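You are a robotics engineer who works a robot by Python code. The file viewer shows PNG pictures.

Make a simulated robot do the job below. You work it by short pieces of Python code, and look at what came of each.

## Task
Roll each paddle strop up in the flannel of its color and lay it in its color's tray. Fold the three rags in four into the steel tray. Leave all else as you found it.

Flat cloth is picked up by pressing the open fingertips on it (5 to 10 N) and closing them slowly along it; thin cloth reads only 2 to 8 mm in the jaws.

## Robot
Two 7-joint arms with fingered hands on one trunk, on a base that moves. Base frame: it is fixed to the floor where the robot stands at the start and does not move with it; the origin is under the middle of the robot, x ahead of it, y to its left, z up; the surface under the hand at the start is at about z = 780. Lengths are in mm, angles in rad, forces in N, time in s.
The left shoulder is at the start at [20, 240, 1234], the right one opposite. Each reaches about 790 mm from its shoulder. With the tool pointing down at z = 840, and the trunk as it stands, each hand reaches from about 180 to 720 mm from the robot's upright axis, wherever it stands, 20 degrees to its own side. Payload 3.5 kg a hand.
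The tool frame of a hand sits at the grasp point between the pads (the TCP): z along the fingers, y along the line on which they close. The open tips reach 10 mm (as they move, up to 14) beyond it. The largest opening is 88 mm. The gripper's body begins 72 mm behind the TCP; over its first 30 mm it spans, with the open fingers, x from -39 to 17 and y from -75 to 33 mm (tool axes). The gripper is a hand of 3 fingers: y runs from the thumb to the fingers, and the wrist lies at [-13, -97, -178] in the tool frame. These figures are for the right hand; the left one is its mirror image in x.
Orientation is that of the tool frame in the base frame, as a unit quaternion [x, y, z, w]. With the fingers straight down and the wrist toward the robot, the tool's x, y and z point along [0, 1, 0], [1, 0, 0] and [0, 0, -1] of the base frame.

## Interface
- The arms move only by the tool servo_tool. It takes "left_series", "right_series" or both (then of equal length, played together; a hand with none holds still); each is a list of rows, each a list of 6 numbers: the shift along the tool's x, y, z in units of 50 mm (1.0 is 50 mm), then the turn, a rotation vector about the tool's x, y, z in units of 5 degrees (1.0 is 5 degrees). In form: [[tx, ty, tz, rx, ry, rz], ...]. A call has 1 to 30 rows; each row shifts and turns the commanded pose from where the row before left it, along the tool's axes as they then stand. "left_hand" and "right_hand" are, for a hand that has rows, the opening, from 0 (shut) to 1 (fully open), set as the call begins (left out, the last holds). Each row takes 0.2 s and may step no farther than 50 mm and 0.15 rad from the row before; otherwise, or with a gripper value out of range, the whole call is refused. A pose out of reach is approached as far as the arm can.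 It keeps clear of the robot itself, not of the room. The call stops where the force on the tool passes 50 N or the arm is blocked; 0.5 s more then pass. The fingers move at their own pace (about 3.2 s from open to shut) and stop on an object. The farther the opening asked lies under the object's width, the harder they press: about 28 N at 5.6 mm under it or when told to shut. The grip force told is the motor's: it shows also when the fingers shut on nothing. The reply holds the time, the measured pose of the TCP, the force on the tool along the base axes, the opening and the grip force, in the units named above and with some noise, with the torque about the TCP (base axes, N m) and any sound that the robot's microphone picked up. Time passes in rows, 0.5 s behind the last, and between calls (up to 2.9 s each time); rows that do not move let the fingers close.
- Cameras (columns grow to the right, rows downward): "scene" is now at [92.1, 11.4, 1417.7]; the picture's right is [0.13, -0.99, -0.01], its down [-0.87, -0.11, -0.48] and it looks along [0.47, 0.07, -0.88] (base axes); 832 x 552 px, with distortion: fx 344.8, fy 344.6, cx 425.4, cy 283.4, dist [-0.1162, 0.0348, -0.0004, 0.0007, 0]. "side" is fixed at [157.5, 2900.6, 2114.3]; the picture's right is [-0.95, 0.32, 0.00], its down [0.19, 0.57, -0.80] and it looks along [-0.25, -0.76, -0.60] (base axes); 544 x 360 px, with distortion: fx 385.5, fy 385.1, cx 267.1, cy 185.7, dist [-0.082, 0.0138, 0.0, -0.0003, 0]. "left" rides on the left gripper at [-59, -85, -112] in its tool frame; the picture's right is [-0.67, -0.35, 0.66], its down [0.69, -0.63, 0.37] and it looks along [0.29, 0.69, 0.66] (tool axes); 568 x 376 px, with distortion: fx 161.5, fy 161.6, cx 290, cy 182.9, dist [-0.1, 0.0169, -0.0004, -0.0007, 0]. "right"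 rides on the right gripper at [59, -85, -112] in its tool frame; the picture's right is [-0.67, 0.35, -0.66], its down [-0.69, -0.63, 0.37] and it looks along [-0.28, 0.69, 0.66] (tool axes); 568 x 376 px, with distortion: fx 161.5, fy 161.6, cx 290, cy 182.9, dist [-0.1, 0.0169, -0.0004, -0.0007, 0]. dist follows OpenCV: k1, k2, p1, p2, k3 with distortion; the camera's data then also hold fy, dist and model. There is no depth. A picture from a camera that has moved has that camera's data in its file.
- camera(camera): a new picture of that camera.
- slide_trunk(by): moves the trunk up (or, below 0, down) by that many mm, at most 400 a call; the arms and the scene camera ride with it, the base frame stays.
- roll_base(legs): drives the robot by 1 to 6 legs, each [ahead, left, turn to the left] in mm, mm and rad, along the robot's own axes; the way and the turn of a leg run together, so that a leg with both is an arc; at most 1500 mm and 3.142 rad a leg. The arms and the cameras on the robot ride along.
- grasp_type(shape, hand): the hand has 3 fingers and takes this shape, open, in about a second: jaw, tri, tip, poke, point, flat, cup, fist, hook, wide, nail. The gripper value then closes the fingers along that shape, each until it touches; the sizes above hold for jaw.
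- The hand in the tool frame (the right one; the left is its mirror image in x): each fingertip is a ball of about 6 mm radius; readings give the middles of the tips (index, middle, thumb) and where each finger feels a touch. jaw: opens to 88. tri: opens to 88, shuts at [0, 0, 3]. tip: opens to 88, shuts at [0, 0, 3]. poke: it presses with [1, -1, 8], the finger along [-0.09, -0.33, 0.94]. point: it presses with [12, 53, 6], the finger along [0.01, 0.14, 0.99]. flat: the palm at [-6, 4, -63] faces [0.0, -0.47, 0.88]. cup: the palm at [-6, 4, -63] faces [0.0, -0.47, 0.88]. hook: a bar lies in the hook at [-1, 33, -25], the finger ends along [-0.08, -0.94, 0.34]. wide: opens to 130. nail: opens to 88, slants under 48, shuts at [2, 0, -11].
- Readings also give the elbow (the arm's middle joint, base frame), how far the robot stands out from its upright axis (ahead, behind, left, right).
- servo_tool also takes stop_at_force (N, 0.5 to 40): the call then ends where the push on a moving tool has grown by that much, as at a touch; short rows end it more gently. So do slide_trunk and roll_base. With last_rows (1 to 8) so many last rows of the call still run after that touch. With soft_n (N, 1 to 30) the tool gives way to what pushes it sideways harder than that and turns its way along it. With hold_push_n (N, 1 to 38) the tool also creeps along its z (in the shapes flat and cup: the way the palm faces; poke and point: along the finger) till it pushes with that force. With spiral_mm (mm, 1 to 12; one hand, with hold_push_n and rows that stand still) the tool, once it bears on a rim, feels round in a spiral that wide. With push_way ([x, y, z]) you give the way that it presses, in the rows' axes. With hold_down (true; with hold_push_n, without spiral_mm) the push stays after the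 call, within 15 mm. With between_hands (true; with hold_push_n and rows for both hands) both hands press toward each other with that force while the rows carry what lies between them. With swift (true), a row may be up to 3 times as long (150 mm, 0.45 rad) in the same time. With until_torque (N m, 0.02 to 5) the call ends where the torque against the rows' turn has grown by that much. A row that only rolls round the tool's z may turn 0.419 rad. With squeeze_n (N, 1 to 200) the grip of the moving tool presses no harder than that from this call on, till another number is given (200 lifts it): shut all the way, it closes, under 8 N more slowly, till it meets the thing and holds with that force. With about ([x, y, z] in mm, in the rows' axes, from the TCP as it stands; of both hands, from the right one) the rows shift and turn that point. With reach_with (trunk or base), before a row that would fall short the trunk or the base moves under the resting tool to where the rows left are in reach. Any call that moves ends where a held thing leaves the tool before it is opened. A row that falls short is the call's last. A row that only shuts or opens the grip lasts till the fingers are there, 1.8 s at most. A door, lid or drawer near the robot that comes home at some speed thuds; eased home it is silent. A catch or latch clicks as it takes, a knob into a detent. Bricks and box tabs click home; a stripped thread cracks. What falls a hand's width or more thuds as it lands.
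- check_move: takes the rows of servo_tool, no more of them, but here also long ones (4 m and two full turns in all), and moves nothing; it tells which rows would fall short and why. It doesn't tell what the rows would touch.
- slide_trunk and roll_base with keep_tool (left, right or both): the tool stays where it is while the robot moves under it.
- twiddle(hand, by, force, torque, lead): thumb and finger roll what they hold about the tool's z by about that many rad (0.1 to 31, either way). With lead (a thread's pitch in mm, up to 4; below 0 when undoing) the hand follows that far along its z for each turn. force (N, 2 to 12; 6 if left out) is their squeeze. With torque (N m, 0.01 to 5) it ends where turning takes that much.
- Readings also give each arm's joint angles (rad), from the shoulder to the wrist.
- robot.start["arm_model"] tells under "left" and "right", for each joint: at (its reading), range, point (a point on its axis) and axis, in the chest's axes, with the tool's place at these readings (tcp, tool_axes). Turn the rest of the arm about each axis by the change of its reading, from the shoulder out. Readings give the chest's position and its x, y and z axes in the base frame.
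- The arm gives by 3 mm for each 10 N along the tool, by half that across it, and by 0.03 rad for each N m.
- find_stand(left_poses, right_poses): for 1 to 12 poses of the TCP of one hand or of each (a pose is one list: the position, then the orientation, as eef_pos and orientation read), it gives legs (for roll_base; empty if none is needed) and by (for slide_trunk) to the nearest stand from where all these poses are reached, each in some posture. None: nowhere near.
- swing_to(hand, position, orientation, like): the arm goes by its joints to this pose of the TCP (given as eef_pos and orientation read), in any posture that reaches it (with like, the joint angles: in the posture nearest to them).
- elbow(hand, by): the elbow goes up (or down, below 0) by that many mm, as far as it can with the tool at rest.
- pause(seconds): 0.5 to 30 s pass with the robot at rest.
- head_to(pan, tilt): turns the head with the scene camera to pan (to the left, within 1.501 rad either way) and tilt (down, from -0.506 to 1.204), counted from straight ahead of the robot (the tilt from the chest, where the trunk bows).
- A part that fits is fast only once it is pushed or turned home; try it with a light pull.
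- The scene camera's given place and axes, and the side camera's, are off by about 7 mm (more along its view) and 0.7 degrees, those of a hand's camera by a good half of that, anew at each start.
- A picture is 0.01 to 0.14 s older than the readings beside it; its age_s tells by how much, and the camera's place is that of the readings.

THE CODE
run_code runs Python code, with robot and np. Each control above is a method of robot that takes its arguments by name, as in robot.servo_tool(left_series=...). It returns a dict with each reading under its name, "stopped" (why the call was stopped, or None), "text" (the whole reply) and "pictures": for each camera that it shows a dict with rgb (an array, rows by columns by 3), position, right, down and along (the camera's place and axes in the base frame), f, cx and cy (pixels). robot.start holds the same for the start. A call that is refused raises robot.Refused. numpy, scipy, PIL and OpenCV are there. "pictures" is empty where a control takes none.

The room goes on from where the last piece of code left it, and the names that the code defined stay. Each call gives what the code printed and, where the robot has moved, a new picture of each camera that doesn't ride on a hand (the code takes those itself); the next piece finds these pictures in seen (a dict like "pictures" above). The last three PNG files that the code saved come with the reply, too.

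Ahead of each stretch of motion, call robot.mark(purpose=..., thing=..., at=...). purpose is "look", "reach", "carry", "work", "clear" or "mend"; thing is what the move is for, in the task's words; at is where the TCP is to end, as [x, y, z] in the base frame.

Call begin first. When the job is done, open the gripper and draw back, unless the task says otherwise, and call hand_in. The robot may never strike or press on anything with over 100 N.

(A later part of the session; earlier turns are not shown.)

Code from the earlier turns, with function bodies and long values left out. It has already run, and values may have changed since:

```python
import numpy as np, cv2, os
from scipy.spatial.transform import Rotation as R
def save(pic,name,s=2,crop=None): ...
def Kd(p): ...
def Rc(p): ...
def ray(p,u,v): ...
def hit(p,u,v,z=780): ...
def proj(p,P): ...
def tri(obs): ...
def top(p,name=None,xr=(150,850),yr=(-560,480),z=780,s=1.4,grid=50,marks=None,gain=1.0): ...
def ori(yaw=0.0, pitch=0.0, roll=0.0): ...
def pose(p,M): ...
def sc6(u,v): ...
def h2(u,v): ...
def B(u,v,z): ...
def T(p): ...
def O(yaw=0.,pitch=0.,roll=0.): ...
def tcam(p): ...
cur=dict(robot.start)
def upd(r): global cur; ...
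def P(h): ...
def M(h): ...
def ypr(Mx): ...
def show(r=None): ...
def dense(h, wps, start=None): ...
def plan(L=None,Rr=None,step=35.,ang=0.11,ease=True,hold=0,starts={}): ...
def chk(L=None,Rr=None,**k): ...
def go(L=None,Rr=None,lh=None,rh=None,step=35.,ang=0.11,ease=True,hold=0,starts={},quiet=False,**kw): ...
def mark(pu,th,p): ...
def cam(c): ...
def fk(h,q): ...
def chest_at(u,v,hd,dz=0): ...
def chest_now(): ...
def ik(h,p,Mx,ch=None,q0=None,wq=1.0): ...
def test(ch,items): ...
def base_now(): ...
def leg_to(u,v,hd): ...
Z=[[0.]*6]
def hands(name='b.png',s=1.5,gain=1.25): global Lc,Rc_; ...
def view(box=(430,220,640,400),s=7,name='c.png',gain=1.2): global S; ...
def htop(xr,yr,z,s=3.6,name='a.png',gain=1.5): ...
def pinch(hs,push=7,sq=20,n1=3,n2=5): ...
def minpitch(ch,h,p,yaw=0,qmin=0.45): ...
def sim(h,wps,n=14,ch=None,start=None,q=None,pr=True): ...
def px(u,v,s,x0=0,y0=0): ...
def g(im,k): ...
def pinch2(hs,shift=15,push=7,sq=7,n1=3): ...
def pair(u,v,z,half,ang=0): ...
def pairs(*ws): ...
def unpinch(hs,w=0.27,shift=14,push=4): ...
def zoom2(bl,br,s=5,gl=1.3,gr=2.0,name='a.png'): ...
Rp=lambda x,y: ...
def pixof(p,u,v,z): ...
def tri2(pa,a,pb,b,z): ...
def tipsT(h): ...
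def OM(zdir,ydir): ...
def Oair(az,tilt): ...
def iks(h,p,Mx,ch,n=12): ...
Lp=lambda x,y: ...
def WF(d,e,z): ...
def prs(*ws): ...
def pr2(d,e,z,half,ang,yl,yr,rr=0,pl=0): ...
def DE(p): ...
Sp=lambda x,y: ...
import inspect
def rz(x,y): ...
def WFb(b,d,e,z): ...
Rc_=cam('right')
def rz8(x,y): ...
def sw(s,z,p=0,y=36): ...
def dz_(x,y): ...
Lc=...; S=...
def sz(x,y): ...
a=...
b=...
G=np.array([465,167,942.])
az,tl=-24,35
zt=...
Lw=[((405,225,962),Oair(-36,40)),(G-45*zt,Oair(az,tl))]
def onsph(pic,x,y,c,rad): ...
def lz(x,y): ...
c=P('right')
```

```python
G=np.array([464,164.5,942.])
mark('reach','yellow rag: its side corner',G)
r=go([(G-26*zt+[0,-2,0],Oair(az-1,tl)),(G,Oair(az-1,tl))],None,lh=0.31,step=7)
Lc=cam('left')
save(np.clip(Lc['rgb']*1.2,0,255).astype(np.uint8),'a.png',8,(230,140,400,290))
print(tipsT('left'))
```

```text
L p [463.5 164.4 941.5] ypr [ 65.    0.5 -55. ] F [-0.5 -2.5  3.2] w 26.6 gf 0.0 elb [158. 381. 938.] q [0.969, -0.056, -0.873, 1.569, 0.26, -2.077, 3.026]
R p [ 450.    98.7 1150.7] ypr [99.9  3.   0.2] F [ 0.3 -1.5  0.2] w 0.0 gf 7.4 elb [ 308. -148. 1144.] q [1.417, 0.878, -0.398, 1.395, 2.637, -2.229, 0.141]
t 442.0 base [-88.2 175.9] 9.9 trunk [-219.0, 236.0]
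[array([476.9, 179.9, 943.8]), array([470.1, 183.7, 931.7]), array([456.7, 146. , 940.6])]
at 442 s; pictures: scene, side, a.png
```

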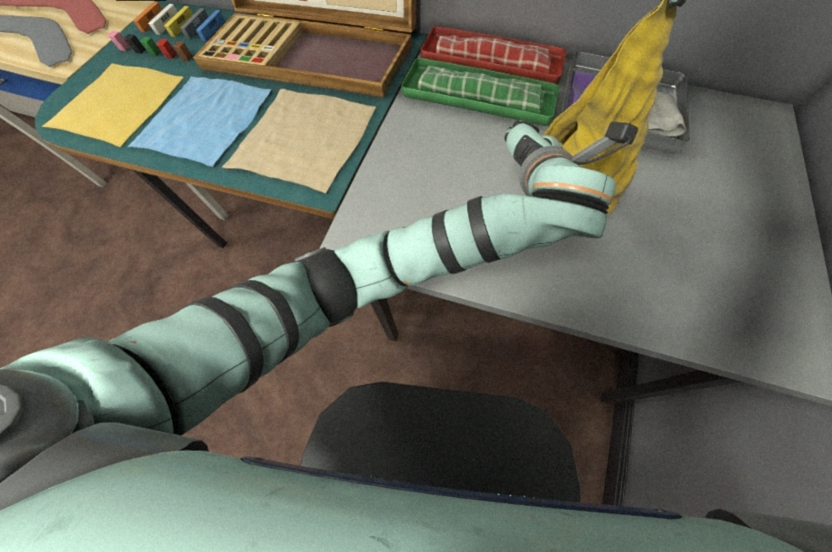

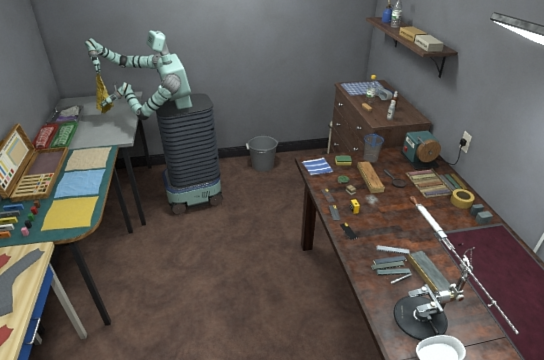

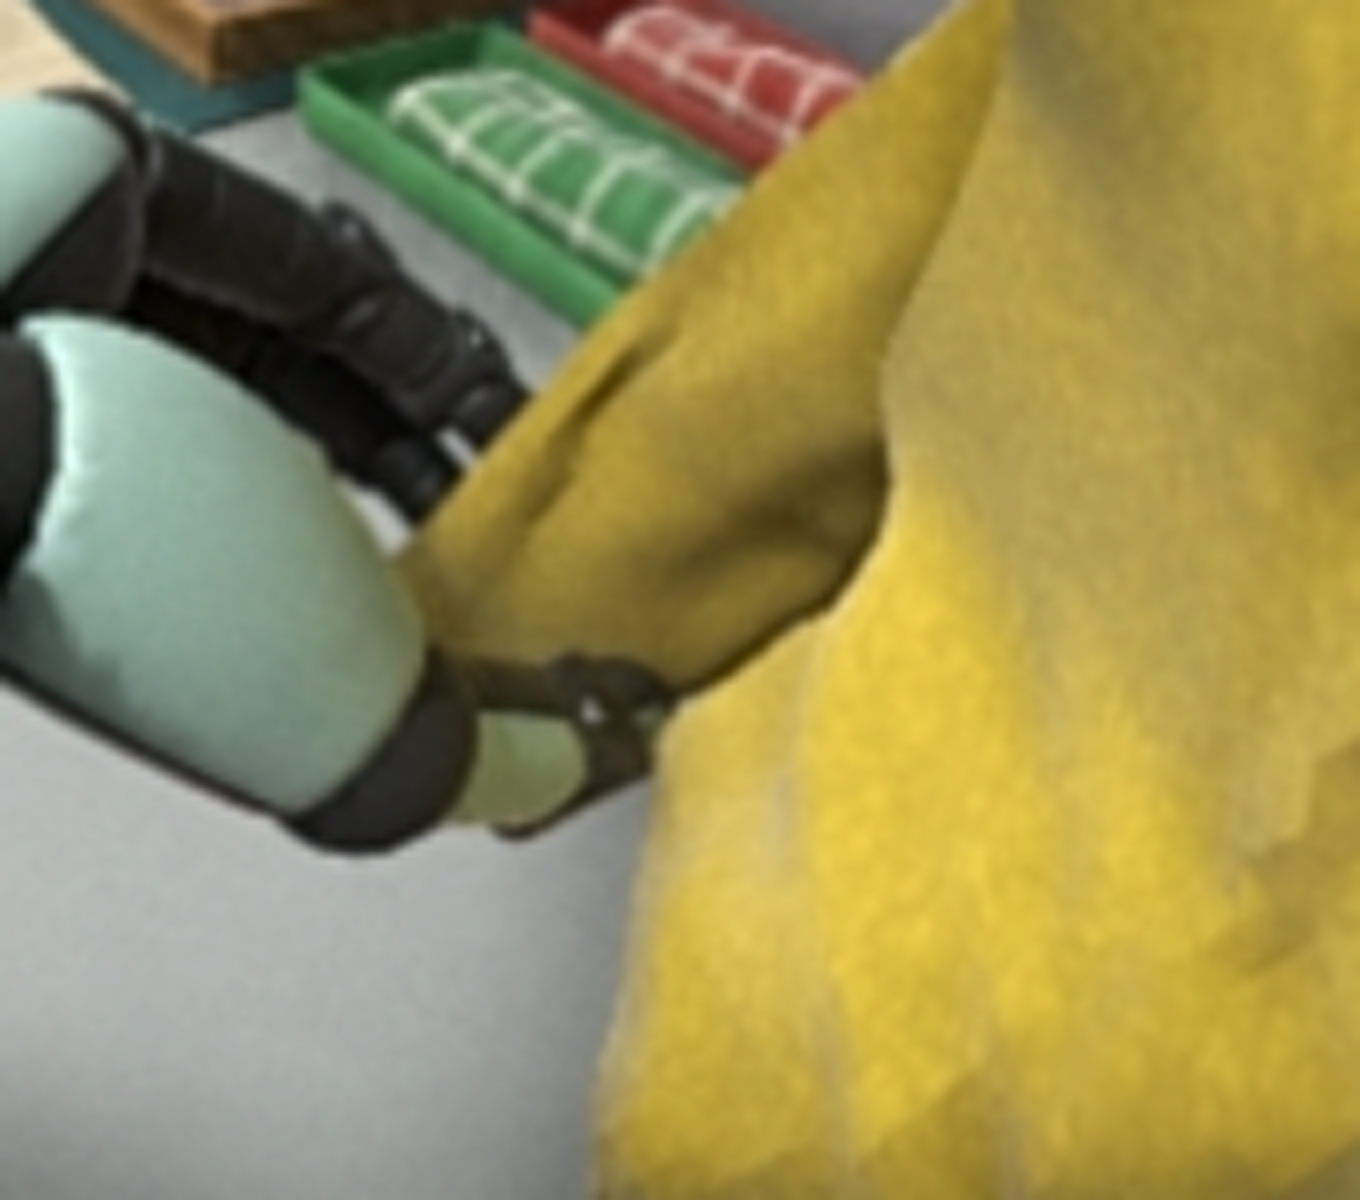

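```python
mark('work','yellow rag: take the second corner',G)
r=upd(robot.servo_tool(left_series=Z*5,left_hand=0.,squeeze_n=8)); show(r)
print(cur['left_fingertips'])
Lc=cam('left')
save(np.clip(Lc['rgb']*1.2,0,255).astype(np.uint8),'a.png',8,(230,140,400,290))
print(np.linalg.norm(P('left')-P('right')))
```

```text
L p [463.7 164.5 941.5] ypr [ 65.1   0.3 -55. ] F [-0.5 -2.4  3.2] w 0.0 gf 7.9 elb [158. 381. 938.] q [0.969, -0.056, -0.871, 1.569, 0.262, -2.077, 3.026]
R p [ 450.    98.6 1150.7] ypr [99.9  3.   0.2] F [ 0.3 -1.5  0.3] w 0.0 gf 7.4 elb [ 308. -148. 1144.] q [1.417, 0.878, -0.398, 1.395, 2.637, -2.229, 0.141]
t 444.9 base [-88.2 175.9] 9.9 trunk [-219.0, 236.0]
[[-4.8, 2.2, 3.4], [8.1, -0.1, 4.0], [-0.3, -8.6, 3.9]]
219.75936840098538
at 445 s; pictures: scene, side, a.png
```

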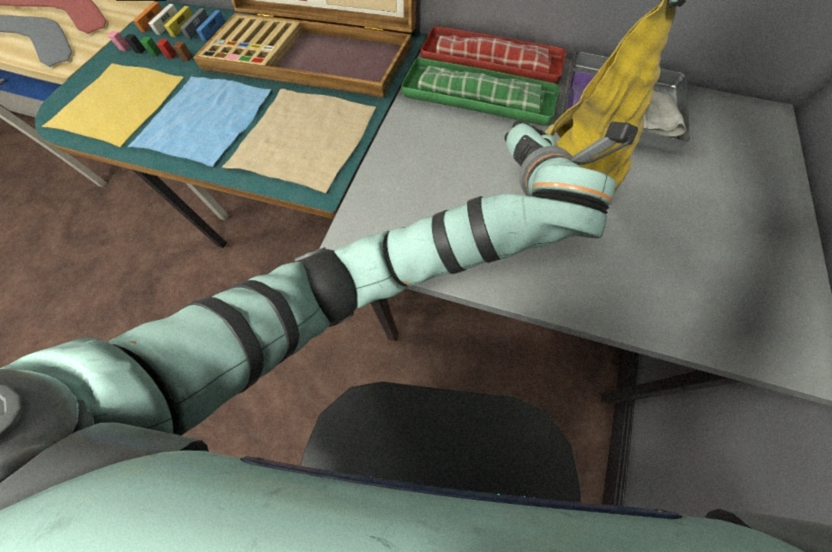

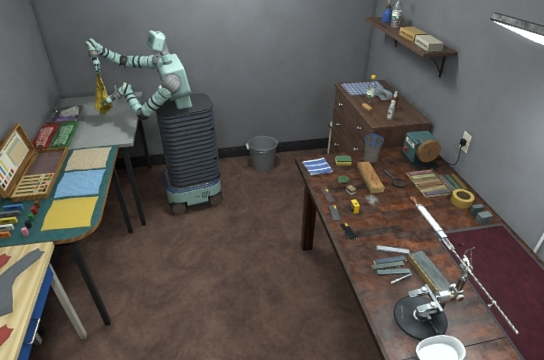

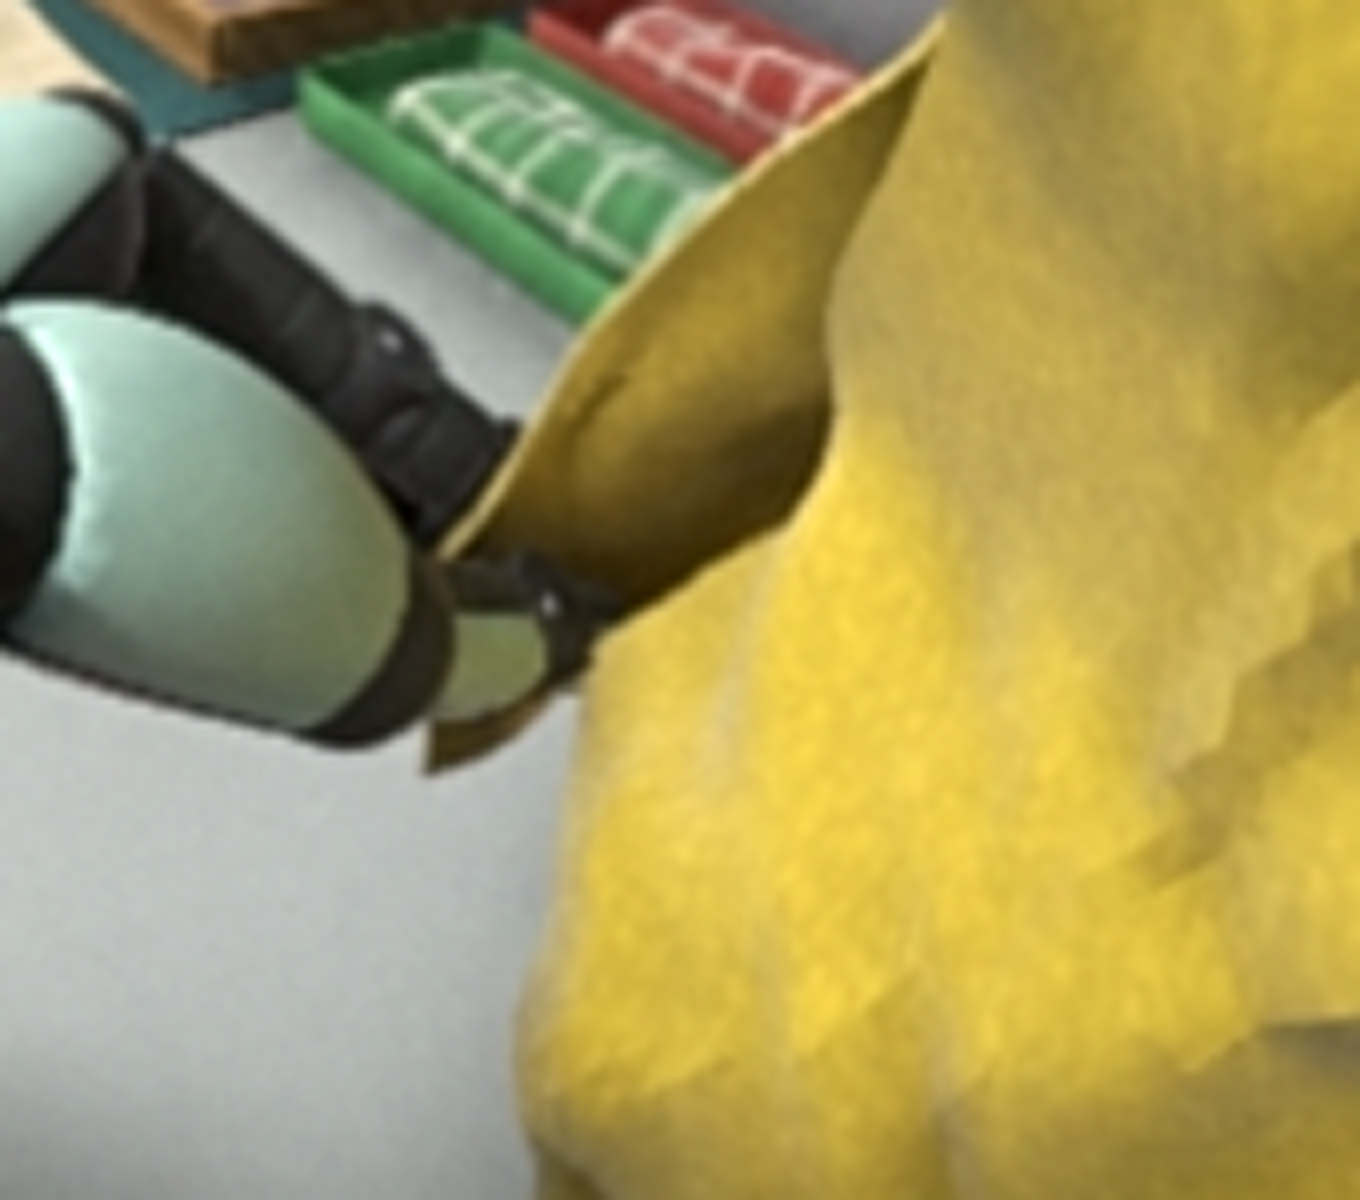

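```python
R0=P('right');Rend=WF(420,-160,1078)
Lw=[];Rw=[]
for f,phi,azr,zR,oa,yr in [(0.1,54,88,1150,(-42,45),100),(0.4,36,95,1141,(-58,60),100),(0.72,18,99,1113,(-70,75),100),(1,0,100,1078,(-80,89),100)]:
    pr_=R0+(Rend-R0)*f;pr_[2]=zR
    pl_=pr_+212*np.array([np.cos(np.radians(phi))*np.cos(np.radians(azr)),np.cos(np.radians(phi))*np.sin(np.radians(azr)),-np.sin(np.radians(phi))])
    Lw.append((pl_,Oair(*oa)));Rw.append((pr_,O(yr,2)))
_=sim('left',Lw,n=4);_=sim('right',Rw,n=4)
o=plan(Lw,Rw,16,0.09,True,0,{})
# check the hands' distance along the planned rows
def roll(h,rows):
    p=B(P(h));Mx=M(h);out=[]
    for w in rows:
        p=p+Mx@np.array(w[:3])*50;Mx=Mx@R.from_rotvec(np.radians(np.array(w[3:])*5)).as_matrix();out.append(T(p))
    return np.array(out)
a=roll('left',o['left_series']);b=roll('right',o['right_series'])
print(np.linalg.norm(a-b,axis=1).round(), a[-1],b[-1])
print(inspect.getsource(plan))
```

```text
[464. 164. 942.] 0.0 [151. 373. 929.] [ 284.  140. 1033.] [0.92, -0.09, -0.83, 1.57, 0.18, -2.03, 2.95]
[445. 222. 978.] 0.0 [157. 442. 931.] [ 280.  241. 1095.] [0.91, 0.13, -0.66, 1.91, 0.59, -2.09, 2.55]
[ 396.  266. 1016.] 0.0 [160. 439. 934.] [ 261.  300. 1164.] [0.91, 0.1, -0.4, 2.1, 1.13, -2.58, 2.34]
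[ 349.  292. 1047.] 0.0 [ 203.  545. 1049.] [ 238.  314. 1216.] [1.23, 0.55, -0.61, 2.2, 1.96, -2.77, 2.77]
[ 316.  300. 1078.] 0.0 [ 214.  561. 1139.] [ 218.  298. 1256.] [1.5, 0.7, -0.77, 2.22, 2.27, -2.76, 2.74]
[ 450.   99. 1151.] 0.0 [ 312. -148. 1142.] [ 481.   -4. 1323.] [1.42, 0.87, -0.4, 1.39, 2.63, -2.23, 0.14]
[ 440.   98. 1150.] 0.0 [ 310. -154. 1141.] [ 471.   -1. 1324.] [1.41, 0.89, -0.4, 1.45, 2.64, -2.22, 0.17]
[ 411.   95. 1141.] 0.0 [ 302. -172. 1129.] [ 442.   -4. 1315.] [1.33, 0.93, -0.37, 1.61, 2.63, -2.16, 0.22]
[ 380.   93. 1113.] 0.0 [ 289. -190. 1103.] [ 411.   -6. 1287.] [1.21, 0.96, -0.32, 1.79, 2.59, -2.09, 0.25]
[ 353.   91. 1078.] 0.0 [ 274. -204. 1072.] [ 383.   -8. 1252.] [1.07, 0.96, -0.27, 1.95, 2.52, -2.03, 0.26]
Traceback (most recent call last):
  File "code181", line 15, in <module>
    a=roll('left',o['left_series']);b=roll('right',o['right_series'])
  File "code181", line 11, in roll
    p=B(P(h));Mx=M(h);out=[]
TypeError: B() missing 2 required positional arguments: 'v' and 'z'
at 445 s; pictures: none, as the robot has not moved
```

```python
Rend=WF(450,-175,1078)
Lw=[];Rw=[]
for f,phi,azr,zR,oa,yr in [(0.1,54,88,1150,(-42,45),100),(0.4,36,95,1141,(-58,58),100),(0.72,18,99,1113,(-70,70),100),(1,0,100,1078,(-80,80),100)]:
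    pr_=R0+(Rend-R0)*f;pr_[2]=zR
    pl_=pr_+212*np.array([np.cos(np.radians(phi))*np.cos(np.radians(azr)),np.cos(np.radians(phi))*np.sin(np.radians(azr)),-np.sin(np.radians(phi))])
    Lw.append((pl_,Oair(*oa)));Rw.append((pr_,O(yr,2)))
_=sim('left',Lw,n=4)
def roll(h,rows):
    p=B(*P(h));Mx=M(h);out=[]
    for w in rows:
        p=p+Mx@np.array(w[:3])*50;Mx=Mx@R.from_rotvec(np.radians(np.array(w[3:])*5)).as_matrix();out.append(T(p))
    return np.array(out)
def gap(Lw,Rw,step=16,ang=0.09):
    o=plan(Lw,Rw,step,ang,True,0,{})
    a=roll('left',o['left_series']);b=roll('right',o['right_series'])
    print(np.linalg.norm(a-b,axis=1).round(), a[-1].round(),b[-1].round())
gap(Lw,Rw)
```

```text
[464. 164. 942.] 0.0 [151. 373. 929.] [ 284.  140. 1033.] [0.92, -0.09, -0.83, 1.57, 0.18, -2.03, 2.95]
[448. 221. 978.] 0.0 [159. 442. 933.] [ 283.  240. 1095.] [0.92, 0.13, -0.66, 1.9, 0.59, -2.08, 2.55]
[ 409.  263. 1016.] 0.0 [167. 458. 944.] [ 271.  300. 1160.] [0.94, 0.17, -0.44, 2.06, 1.09, -2.43, 2.32]
[ 372.  285. 1047.] 0.1 [ 196.  512. 1005.] [ 256.  321. 1210.] [1.12, 0.39, -0.47, 2.14, 1.75, -2.76, 2.57]
[ 348.  290. 1078.] 0.0 [ 213.  543. 1077.] [ 245.  316. 1251.] [1.32, 0.56, -0.57, 2.14, 2.06, -2.75, 2.57]
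[218. 216. 214. 213. 212. 212. 211. 212. 212. 212. 213. 213. 212. 211. 211. 212.] [ 348.  290. 1078.] [ 385.   81. 1078.]
at 445 s; pictures: none, as the robot has not moved
```

```python
mark('work','yellow rag: spread between the hands',Lw[-1][0])
r=go(Lw,Rw,step=16,ang=0.09)
view((400,0,760,300),4,'c.png',gain=1.1)
hands('b.png',gain=1.1)
sd=cam('side'); save(sd['rgb'],'a.png',12,(70,45,150,135))
```

```text
L p [ 349.6  291.7 1077.4] ypr [  9.6  -0.1 -10.1] F [ 0.2 -2.1  0.4] w 0.0 gf 7.9 elb [ 206.  566. 1112.] q [1.414, 0.682, -0.682, 2.14, 1.932, -2.449, 2.414]
R p [ 385.2   82.5 1077.7] ypr [100.    2.4  -0.1] F [-1.2 -0.6 -0.5] w 0.0 gf 8.2 elb [ 274. -199. 1078.] q [1.091, 0.955, -0.279, 1.822, 2.534, -2.068, 0.169]
t 449.0 base [-88.2 175.9] 9.9 trunk [-219.0, 236.0]
at 451 s; pictures: scene, side, c.png, b.png, a.png
```

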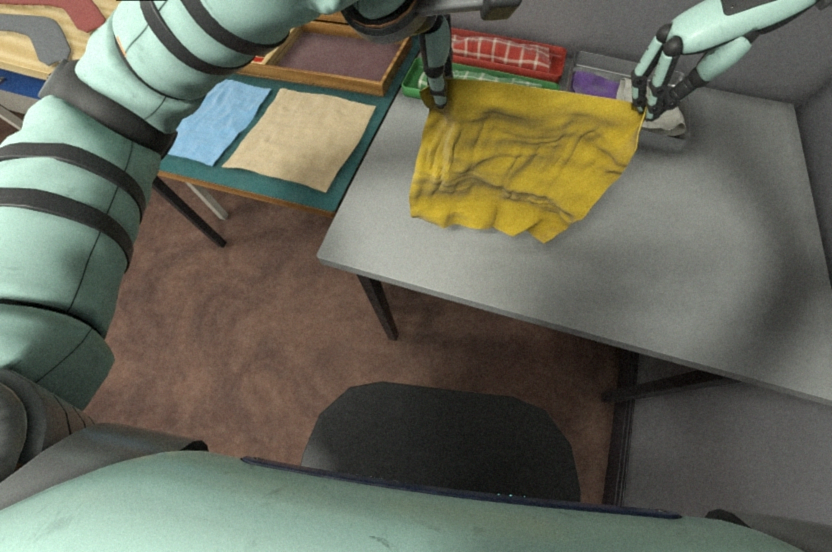

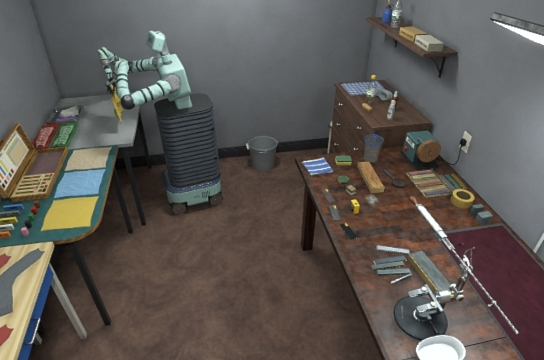

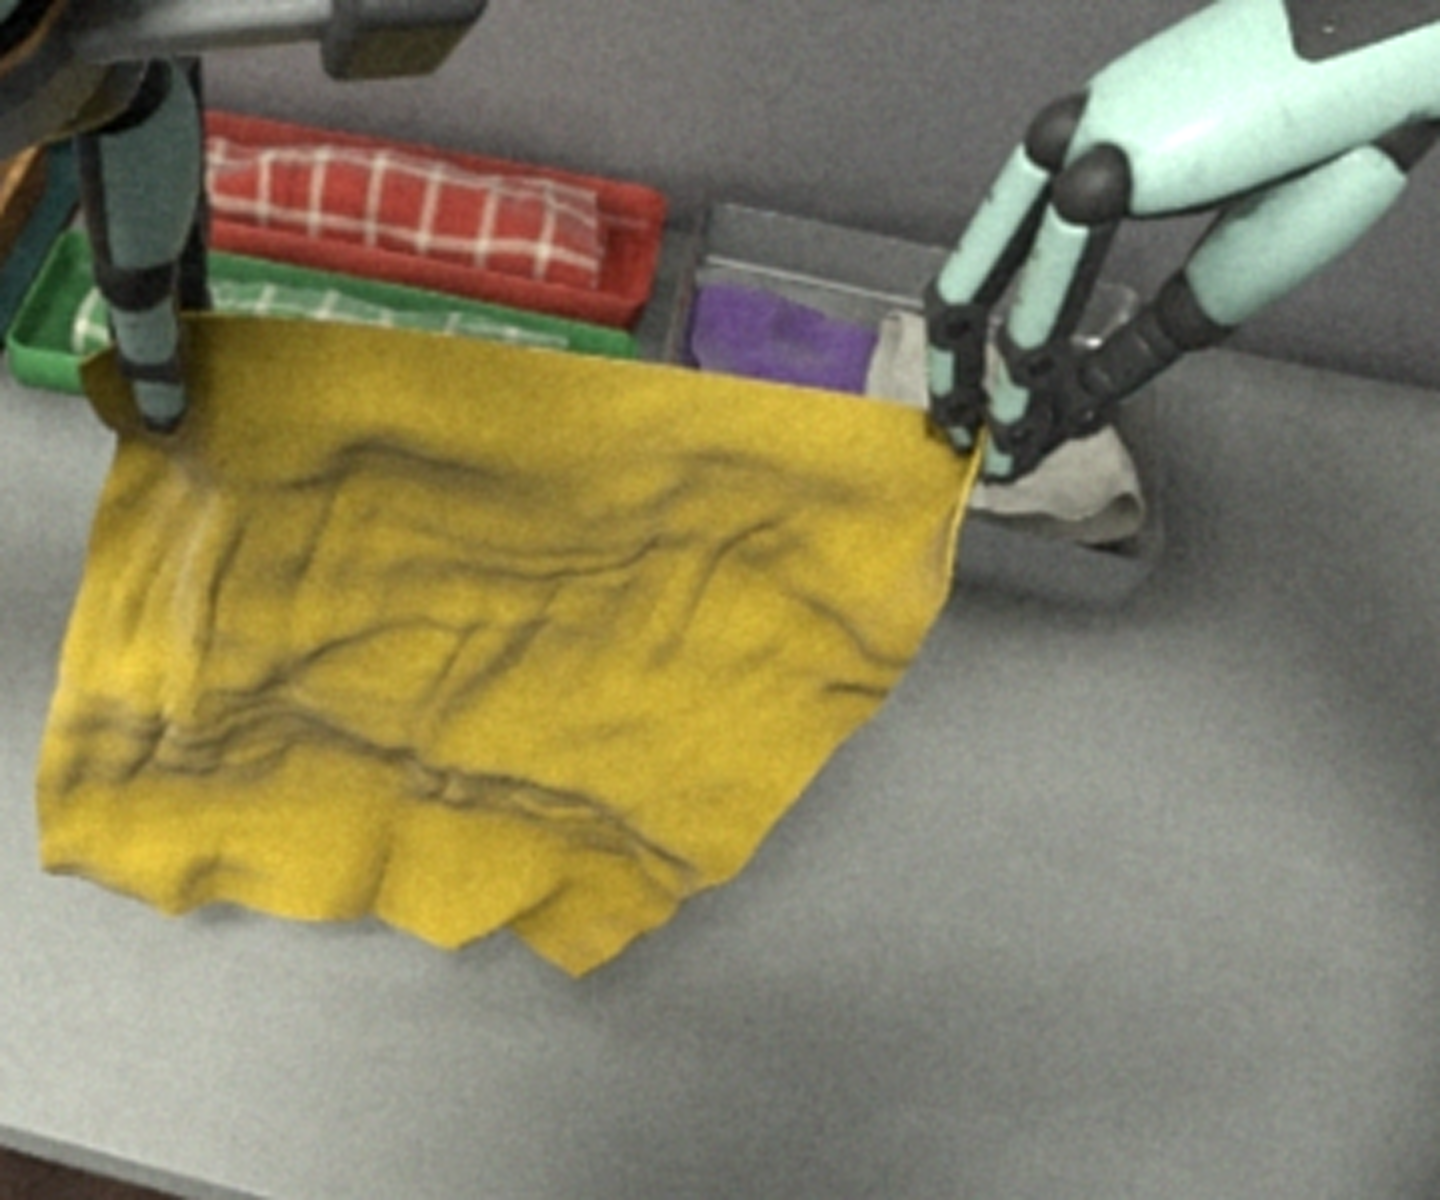

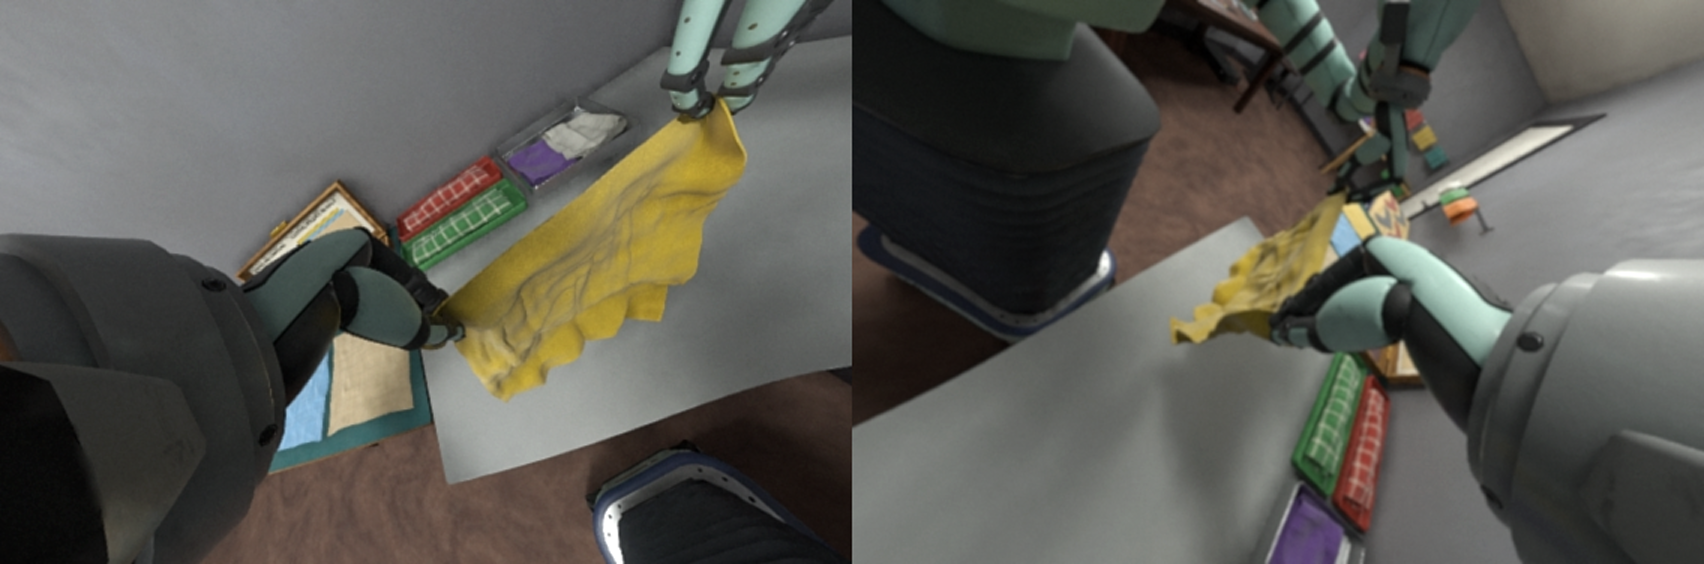

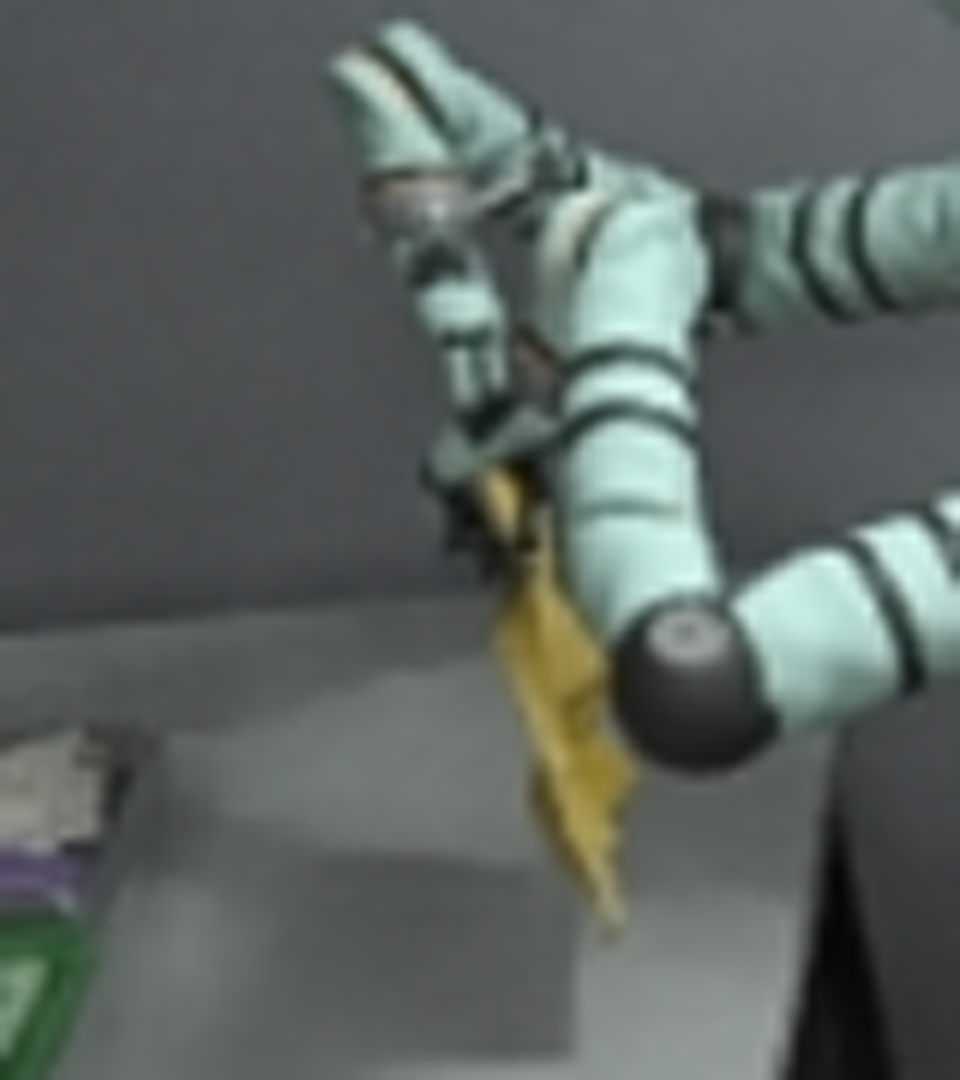

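```python
save(np.clip(Lc['rgb']*1.15,0,255).astype(np.uint8),'a.png',6,(285,55,515,280))
def sz(x,y): return (S,400+x/4,y/4)
def l15(x,y): return (Lc,x/1.5,y/1.5)
for n,a,b in [('BL',sz(45,866),l15(505,402)),('h1',sz(175,914),l15(545,385)),('h2',sz(372,917),l15(583,347)),('h3',sz(452,948),l15(615,337)),('h4',sz(510,925),l15(627,318)),('BR',sz(580,976),l15(661,321)),('r1',sz(730,878),l15(695,278)),('r2',sz(948,595),l15(745,170))]:
    t=tri([a,b]);print(n,t,np.round(DE(t[0])))
print(DE(P('left')),DE(P('right')))
```

```text
BL (array([330. , 330.2, 863.4]), [0.6630501459484597, 0.6630501459487012]) [439.  80. 863.]
h1 (array([333.8, 277.3, 846.5]), [1.263338366353448, 1.2633383663534423]) [433.  27. 847.]
h2 (array([360.5, 206.8, 836.9]), [3.662023933934227, 3.6620239339341616]) [448. -47. 837.]
h3 (array([353.4, 170.2, 841.2]), [0.716686624510502, 0.7166866245105612]) [434. -82. 841.]
h4 (array([364.2, 149.2, 852.4]), [1.2930219923666602, 1.2930219923666997]) [ 441. -104.  852.]
BR (array([342.6, 122.3, 861.4]), [0.48303521044385483, 0.48303521044383413]) [ 415. -127.  861.]
r1 (array([350. ,  93.8, 928.6]), [2.5906189363051793, 2.590618936305155]) [ 418. -157.  929.]
r2 (array([ 362. ,   83.5, 1045.8]), [5.767483570740847, 5.767483570741023]) [ 428. -169. 1046.]
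[ 451.   38. 1077.] [ 450. -174. 1078.]
at 451 s; pictures: a.png
```

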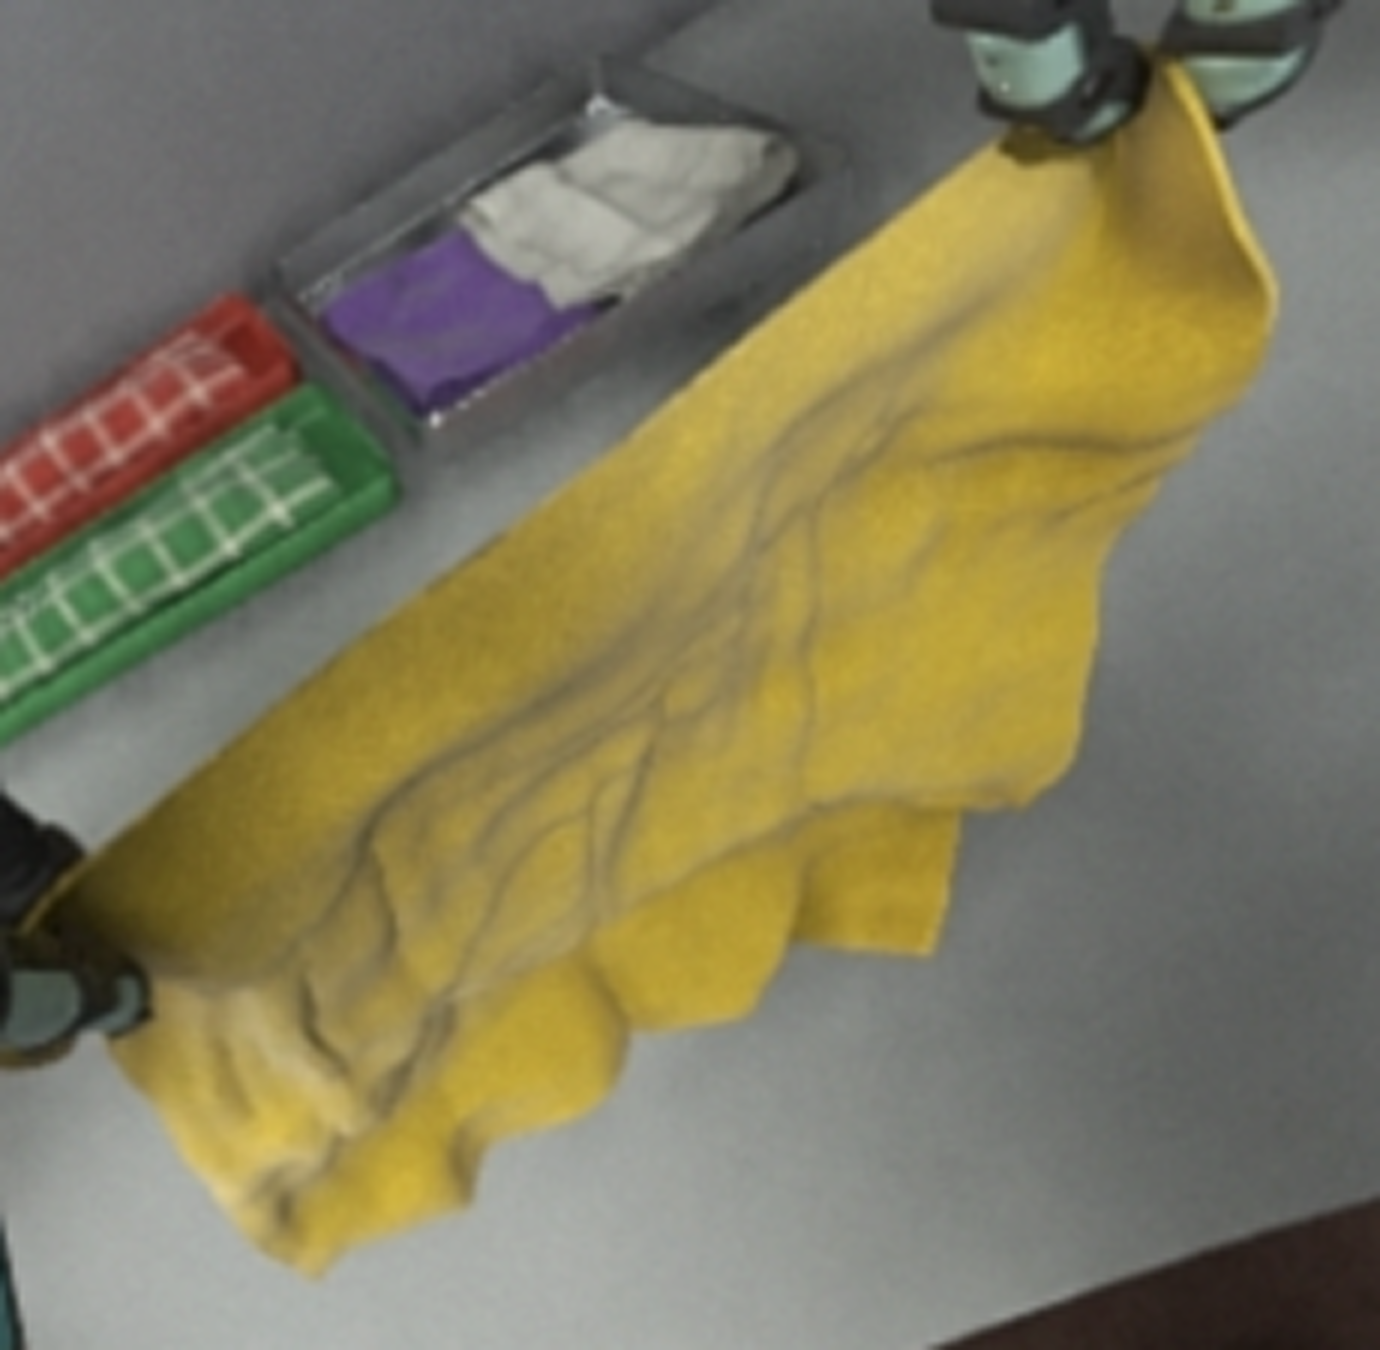

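```python
def py(d,z,e=-68,half=106,yl=10,yr=100,rl=0,pl=0):
    return (WF(d,e+half,z),Oair(yl-90,90-rl) if rl else O(yl,pl)),(WF(d,e-half,z),O(yr))
def pys(*ws):
    p=[py(*w) for w in ws];return [a for a,b in p],[b for a,b in p]
Lw,Rw=pys((428,1040,-68,106,10,100,7),(440,1015,-68,106,10,100,5),(478,985,-68,106,10,100,2),(520,945),(555,905))
gap(Lw,Rw,18)
_=sim('left',Lw,n=4);_=sim('right',Rw,n=4)
mark('work','yellow rag: lay its lower half flat',Rw[-1][0])
r=go(Lw,Rw,step=18)
view((380,90,700,310),5,'c.png',gain=1.1)
hands('b.png',gain=1.1)
```

```text
[212. 212. 212. 212. 212. 212. 212. 212. 212. 212. 212. 212. 212. 212.] [452. 309. 905.] [488. 100. 905.]
[ 350.  292. 1077.] 0.0 [ 209.  566. 1109.] [ 247.  319. 1250.] [1.4, 0.68, -0.68, 2.14, 1.93, -2.45, 2.41]
[ 328.  287. 1033.] 0.0 [ 206.  567. 1097.] [ 227.  303. 1208.] [1.37, 0.68, -0.81, 2.24, 1.88, -2.47, 2.52]
[ 354.  292. 1001.] 0.0 [ 203.  555. 1060.] [ 255.  298. 1178.] [1.27, 0.61, -0.8, 2.14, 1.72, -2.47, 2.36]
[407. 301. 955.] 0.0 [ 196.  538. 1023.] [ 309.  299. 1133.] [1.17, 0.52, -0.79, 1.92, 1.4, -2.28, 2.01]
[452. 309. 905.] 0.0 [ 192.  530. 1009.] [ 354.  305. 1083.] [1.14, 0.49, -0.84, 1.7, 1.14, -1.97, 1.75]
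[ 385.   82. 1078.] 0.0 [ 278. -199. 1075.] [ 416.  -18. 1251.] [1.09, 0.95, -0.28, 1.82, 2.53, -2.07, 0.17]
[ 364.   79. 1033.] 0.0 [ 261. -209. 1046.] [ 394.  -15. 1211.] [0.96, 0.94, -0.27, 1.95, 2.44, -2.04, 0.17]
[ 391.   83. 1001.] 0.0 [ 262. -193. 1024.] [ 420.  -10. 1179.] [0.93, 0.86, -0.28, 1.85, 2.35, -2.06, 0.08]
[444.  93. 955.] 0.0 [ 270. -158. 1004.] [ 473.   -1. 1133.] [0.94, 0.72, -0.29, 1.59, 2.21, -2.08, -0.11]
[488. 100. 905.] 0.0 [ 277. -120.  991.] [ 518.    7. 1083.] [0.97, 0.59, -0.28, 1.32, 2.05, -2.06, -0.34]
L p [451.5 309.3 905.4] ypr [10.  -0.1  0.1] F [-0.3 -2.3  0.4] w 0.0 gf 8.1 elb [ 189.  531. 1012.] q [1.141, 0.483, -0.843, 1.705, 1.15, -1.981, 1.765]
R p [488.7 100.1 905.5] ypr [100.1  -0.1  -0.1] F [-2.8  0.2  0.8] w 0.0 gf 8.1 elb [ 273. -117.  992.] q [0.967, 0.578, -0.255, 1.319, 2.049, -2.082, -0.33]
t 453.9 base [-88.2 175.9] 9.9 trunk [-219.0, 236.0]
at 454 s; pictures: scene, side, c.png, b.png
```

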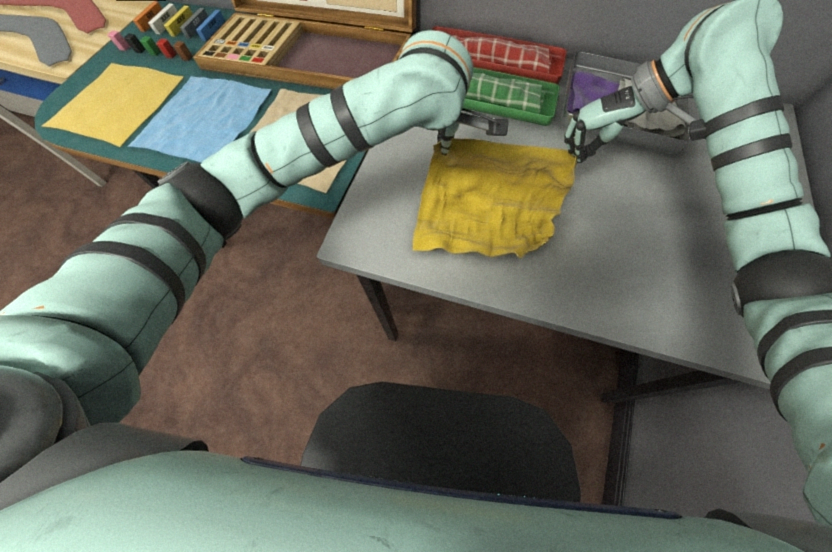

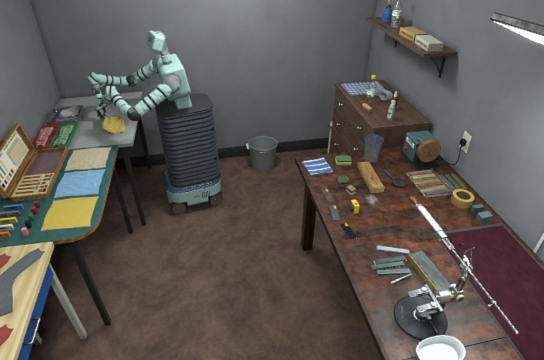

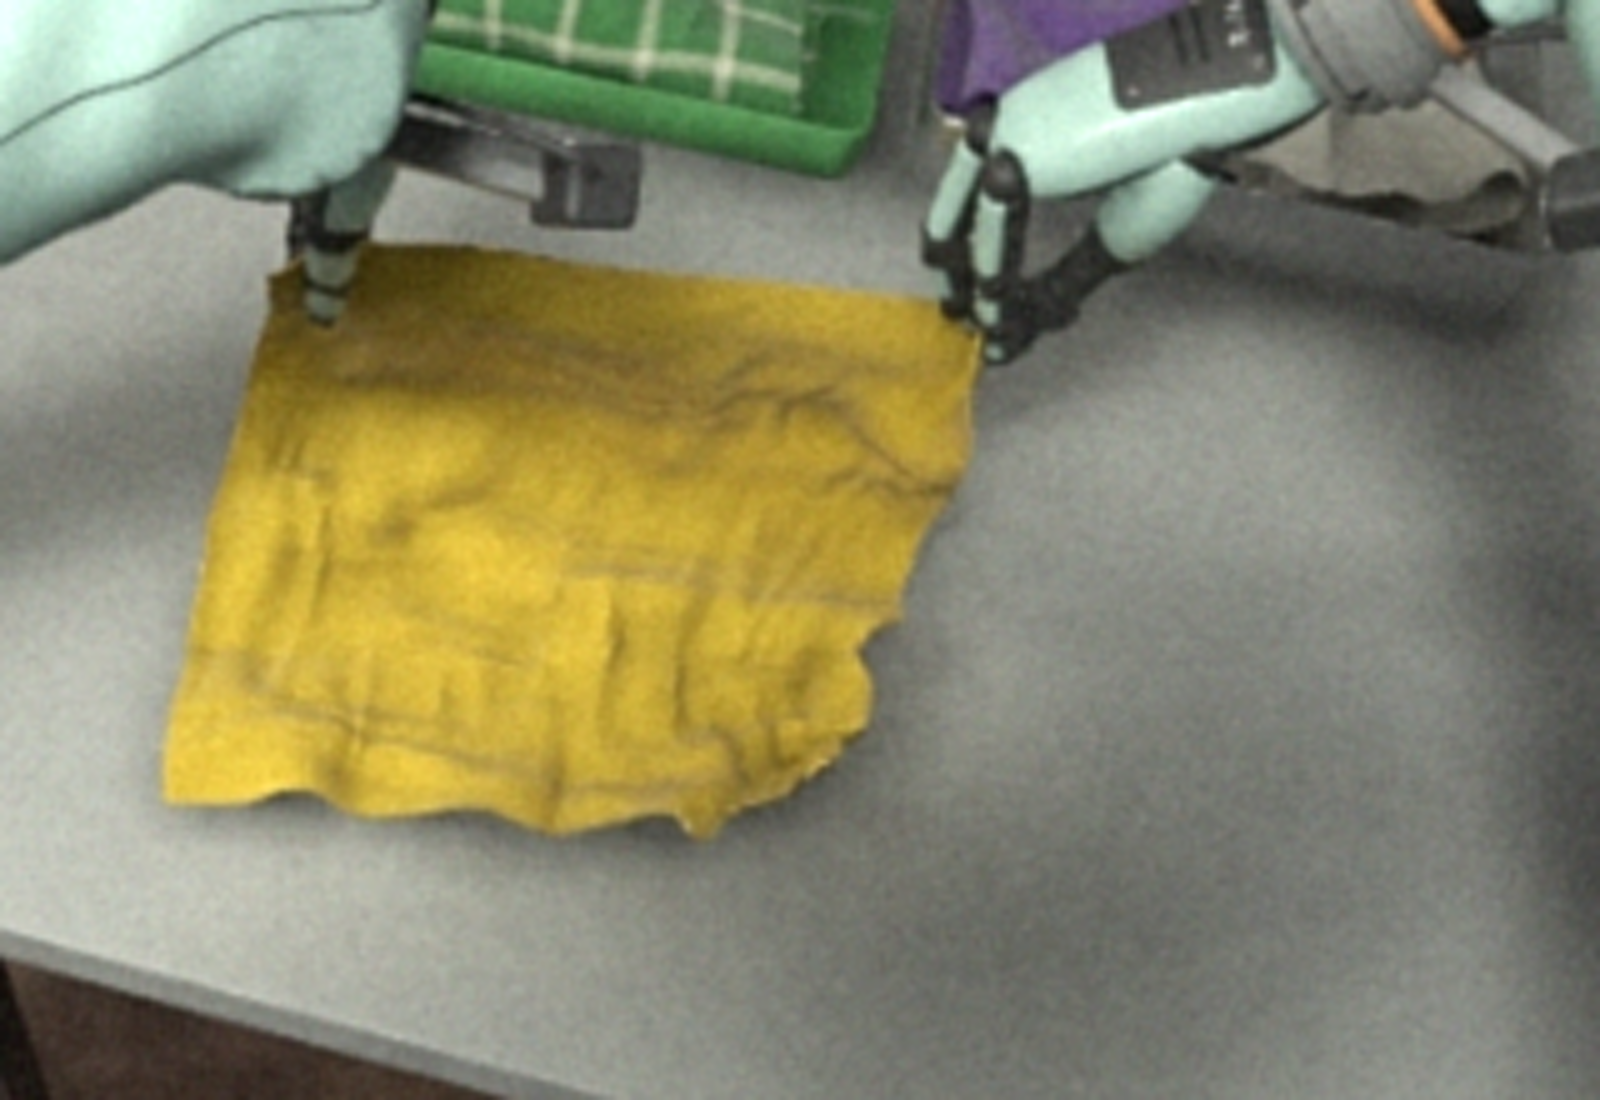

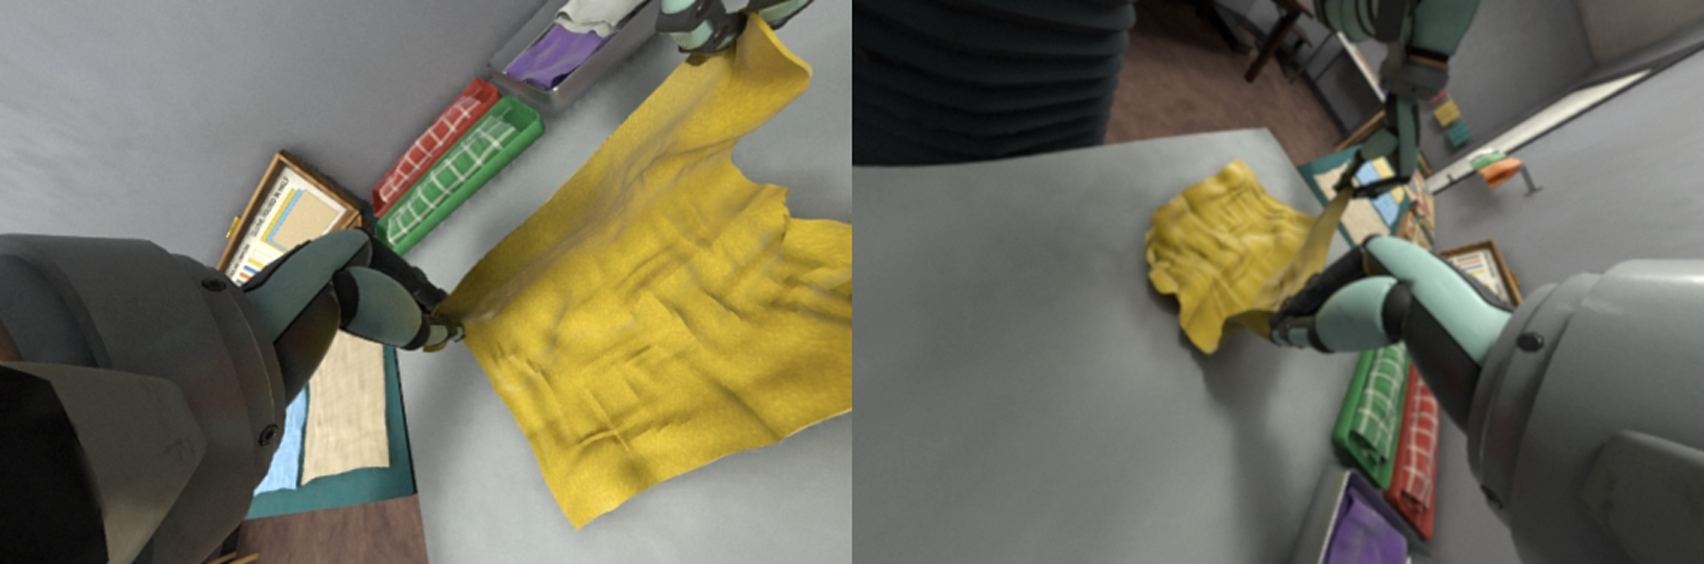

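```python
save(np.clip(Rc_['rgb']*1.4,0,255).astype(np.uint8),'a.png',9,(180,95,330,245))
top(S,'c.png',xr=(280,560),yr=(40,380),z=788,s=4,gain=1.2)
top(Rc_,'b.png',xr=(280,560),yr=(40,380),z=788,s=4,gain=1.4)
```

```text
at 454 s; pictures: a.png, c.png, b.png
```

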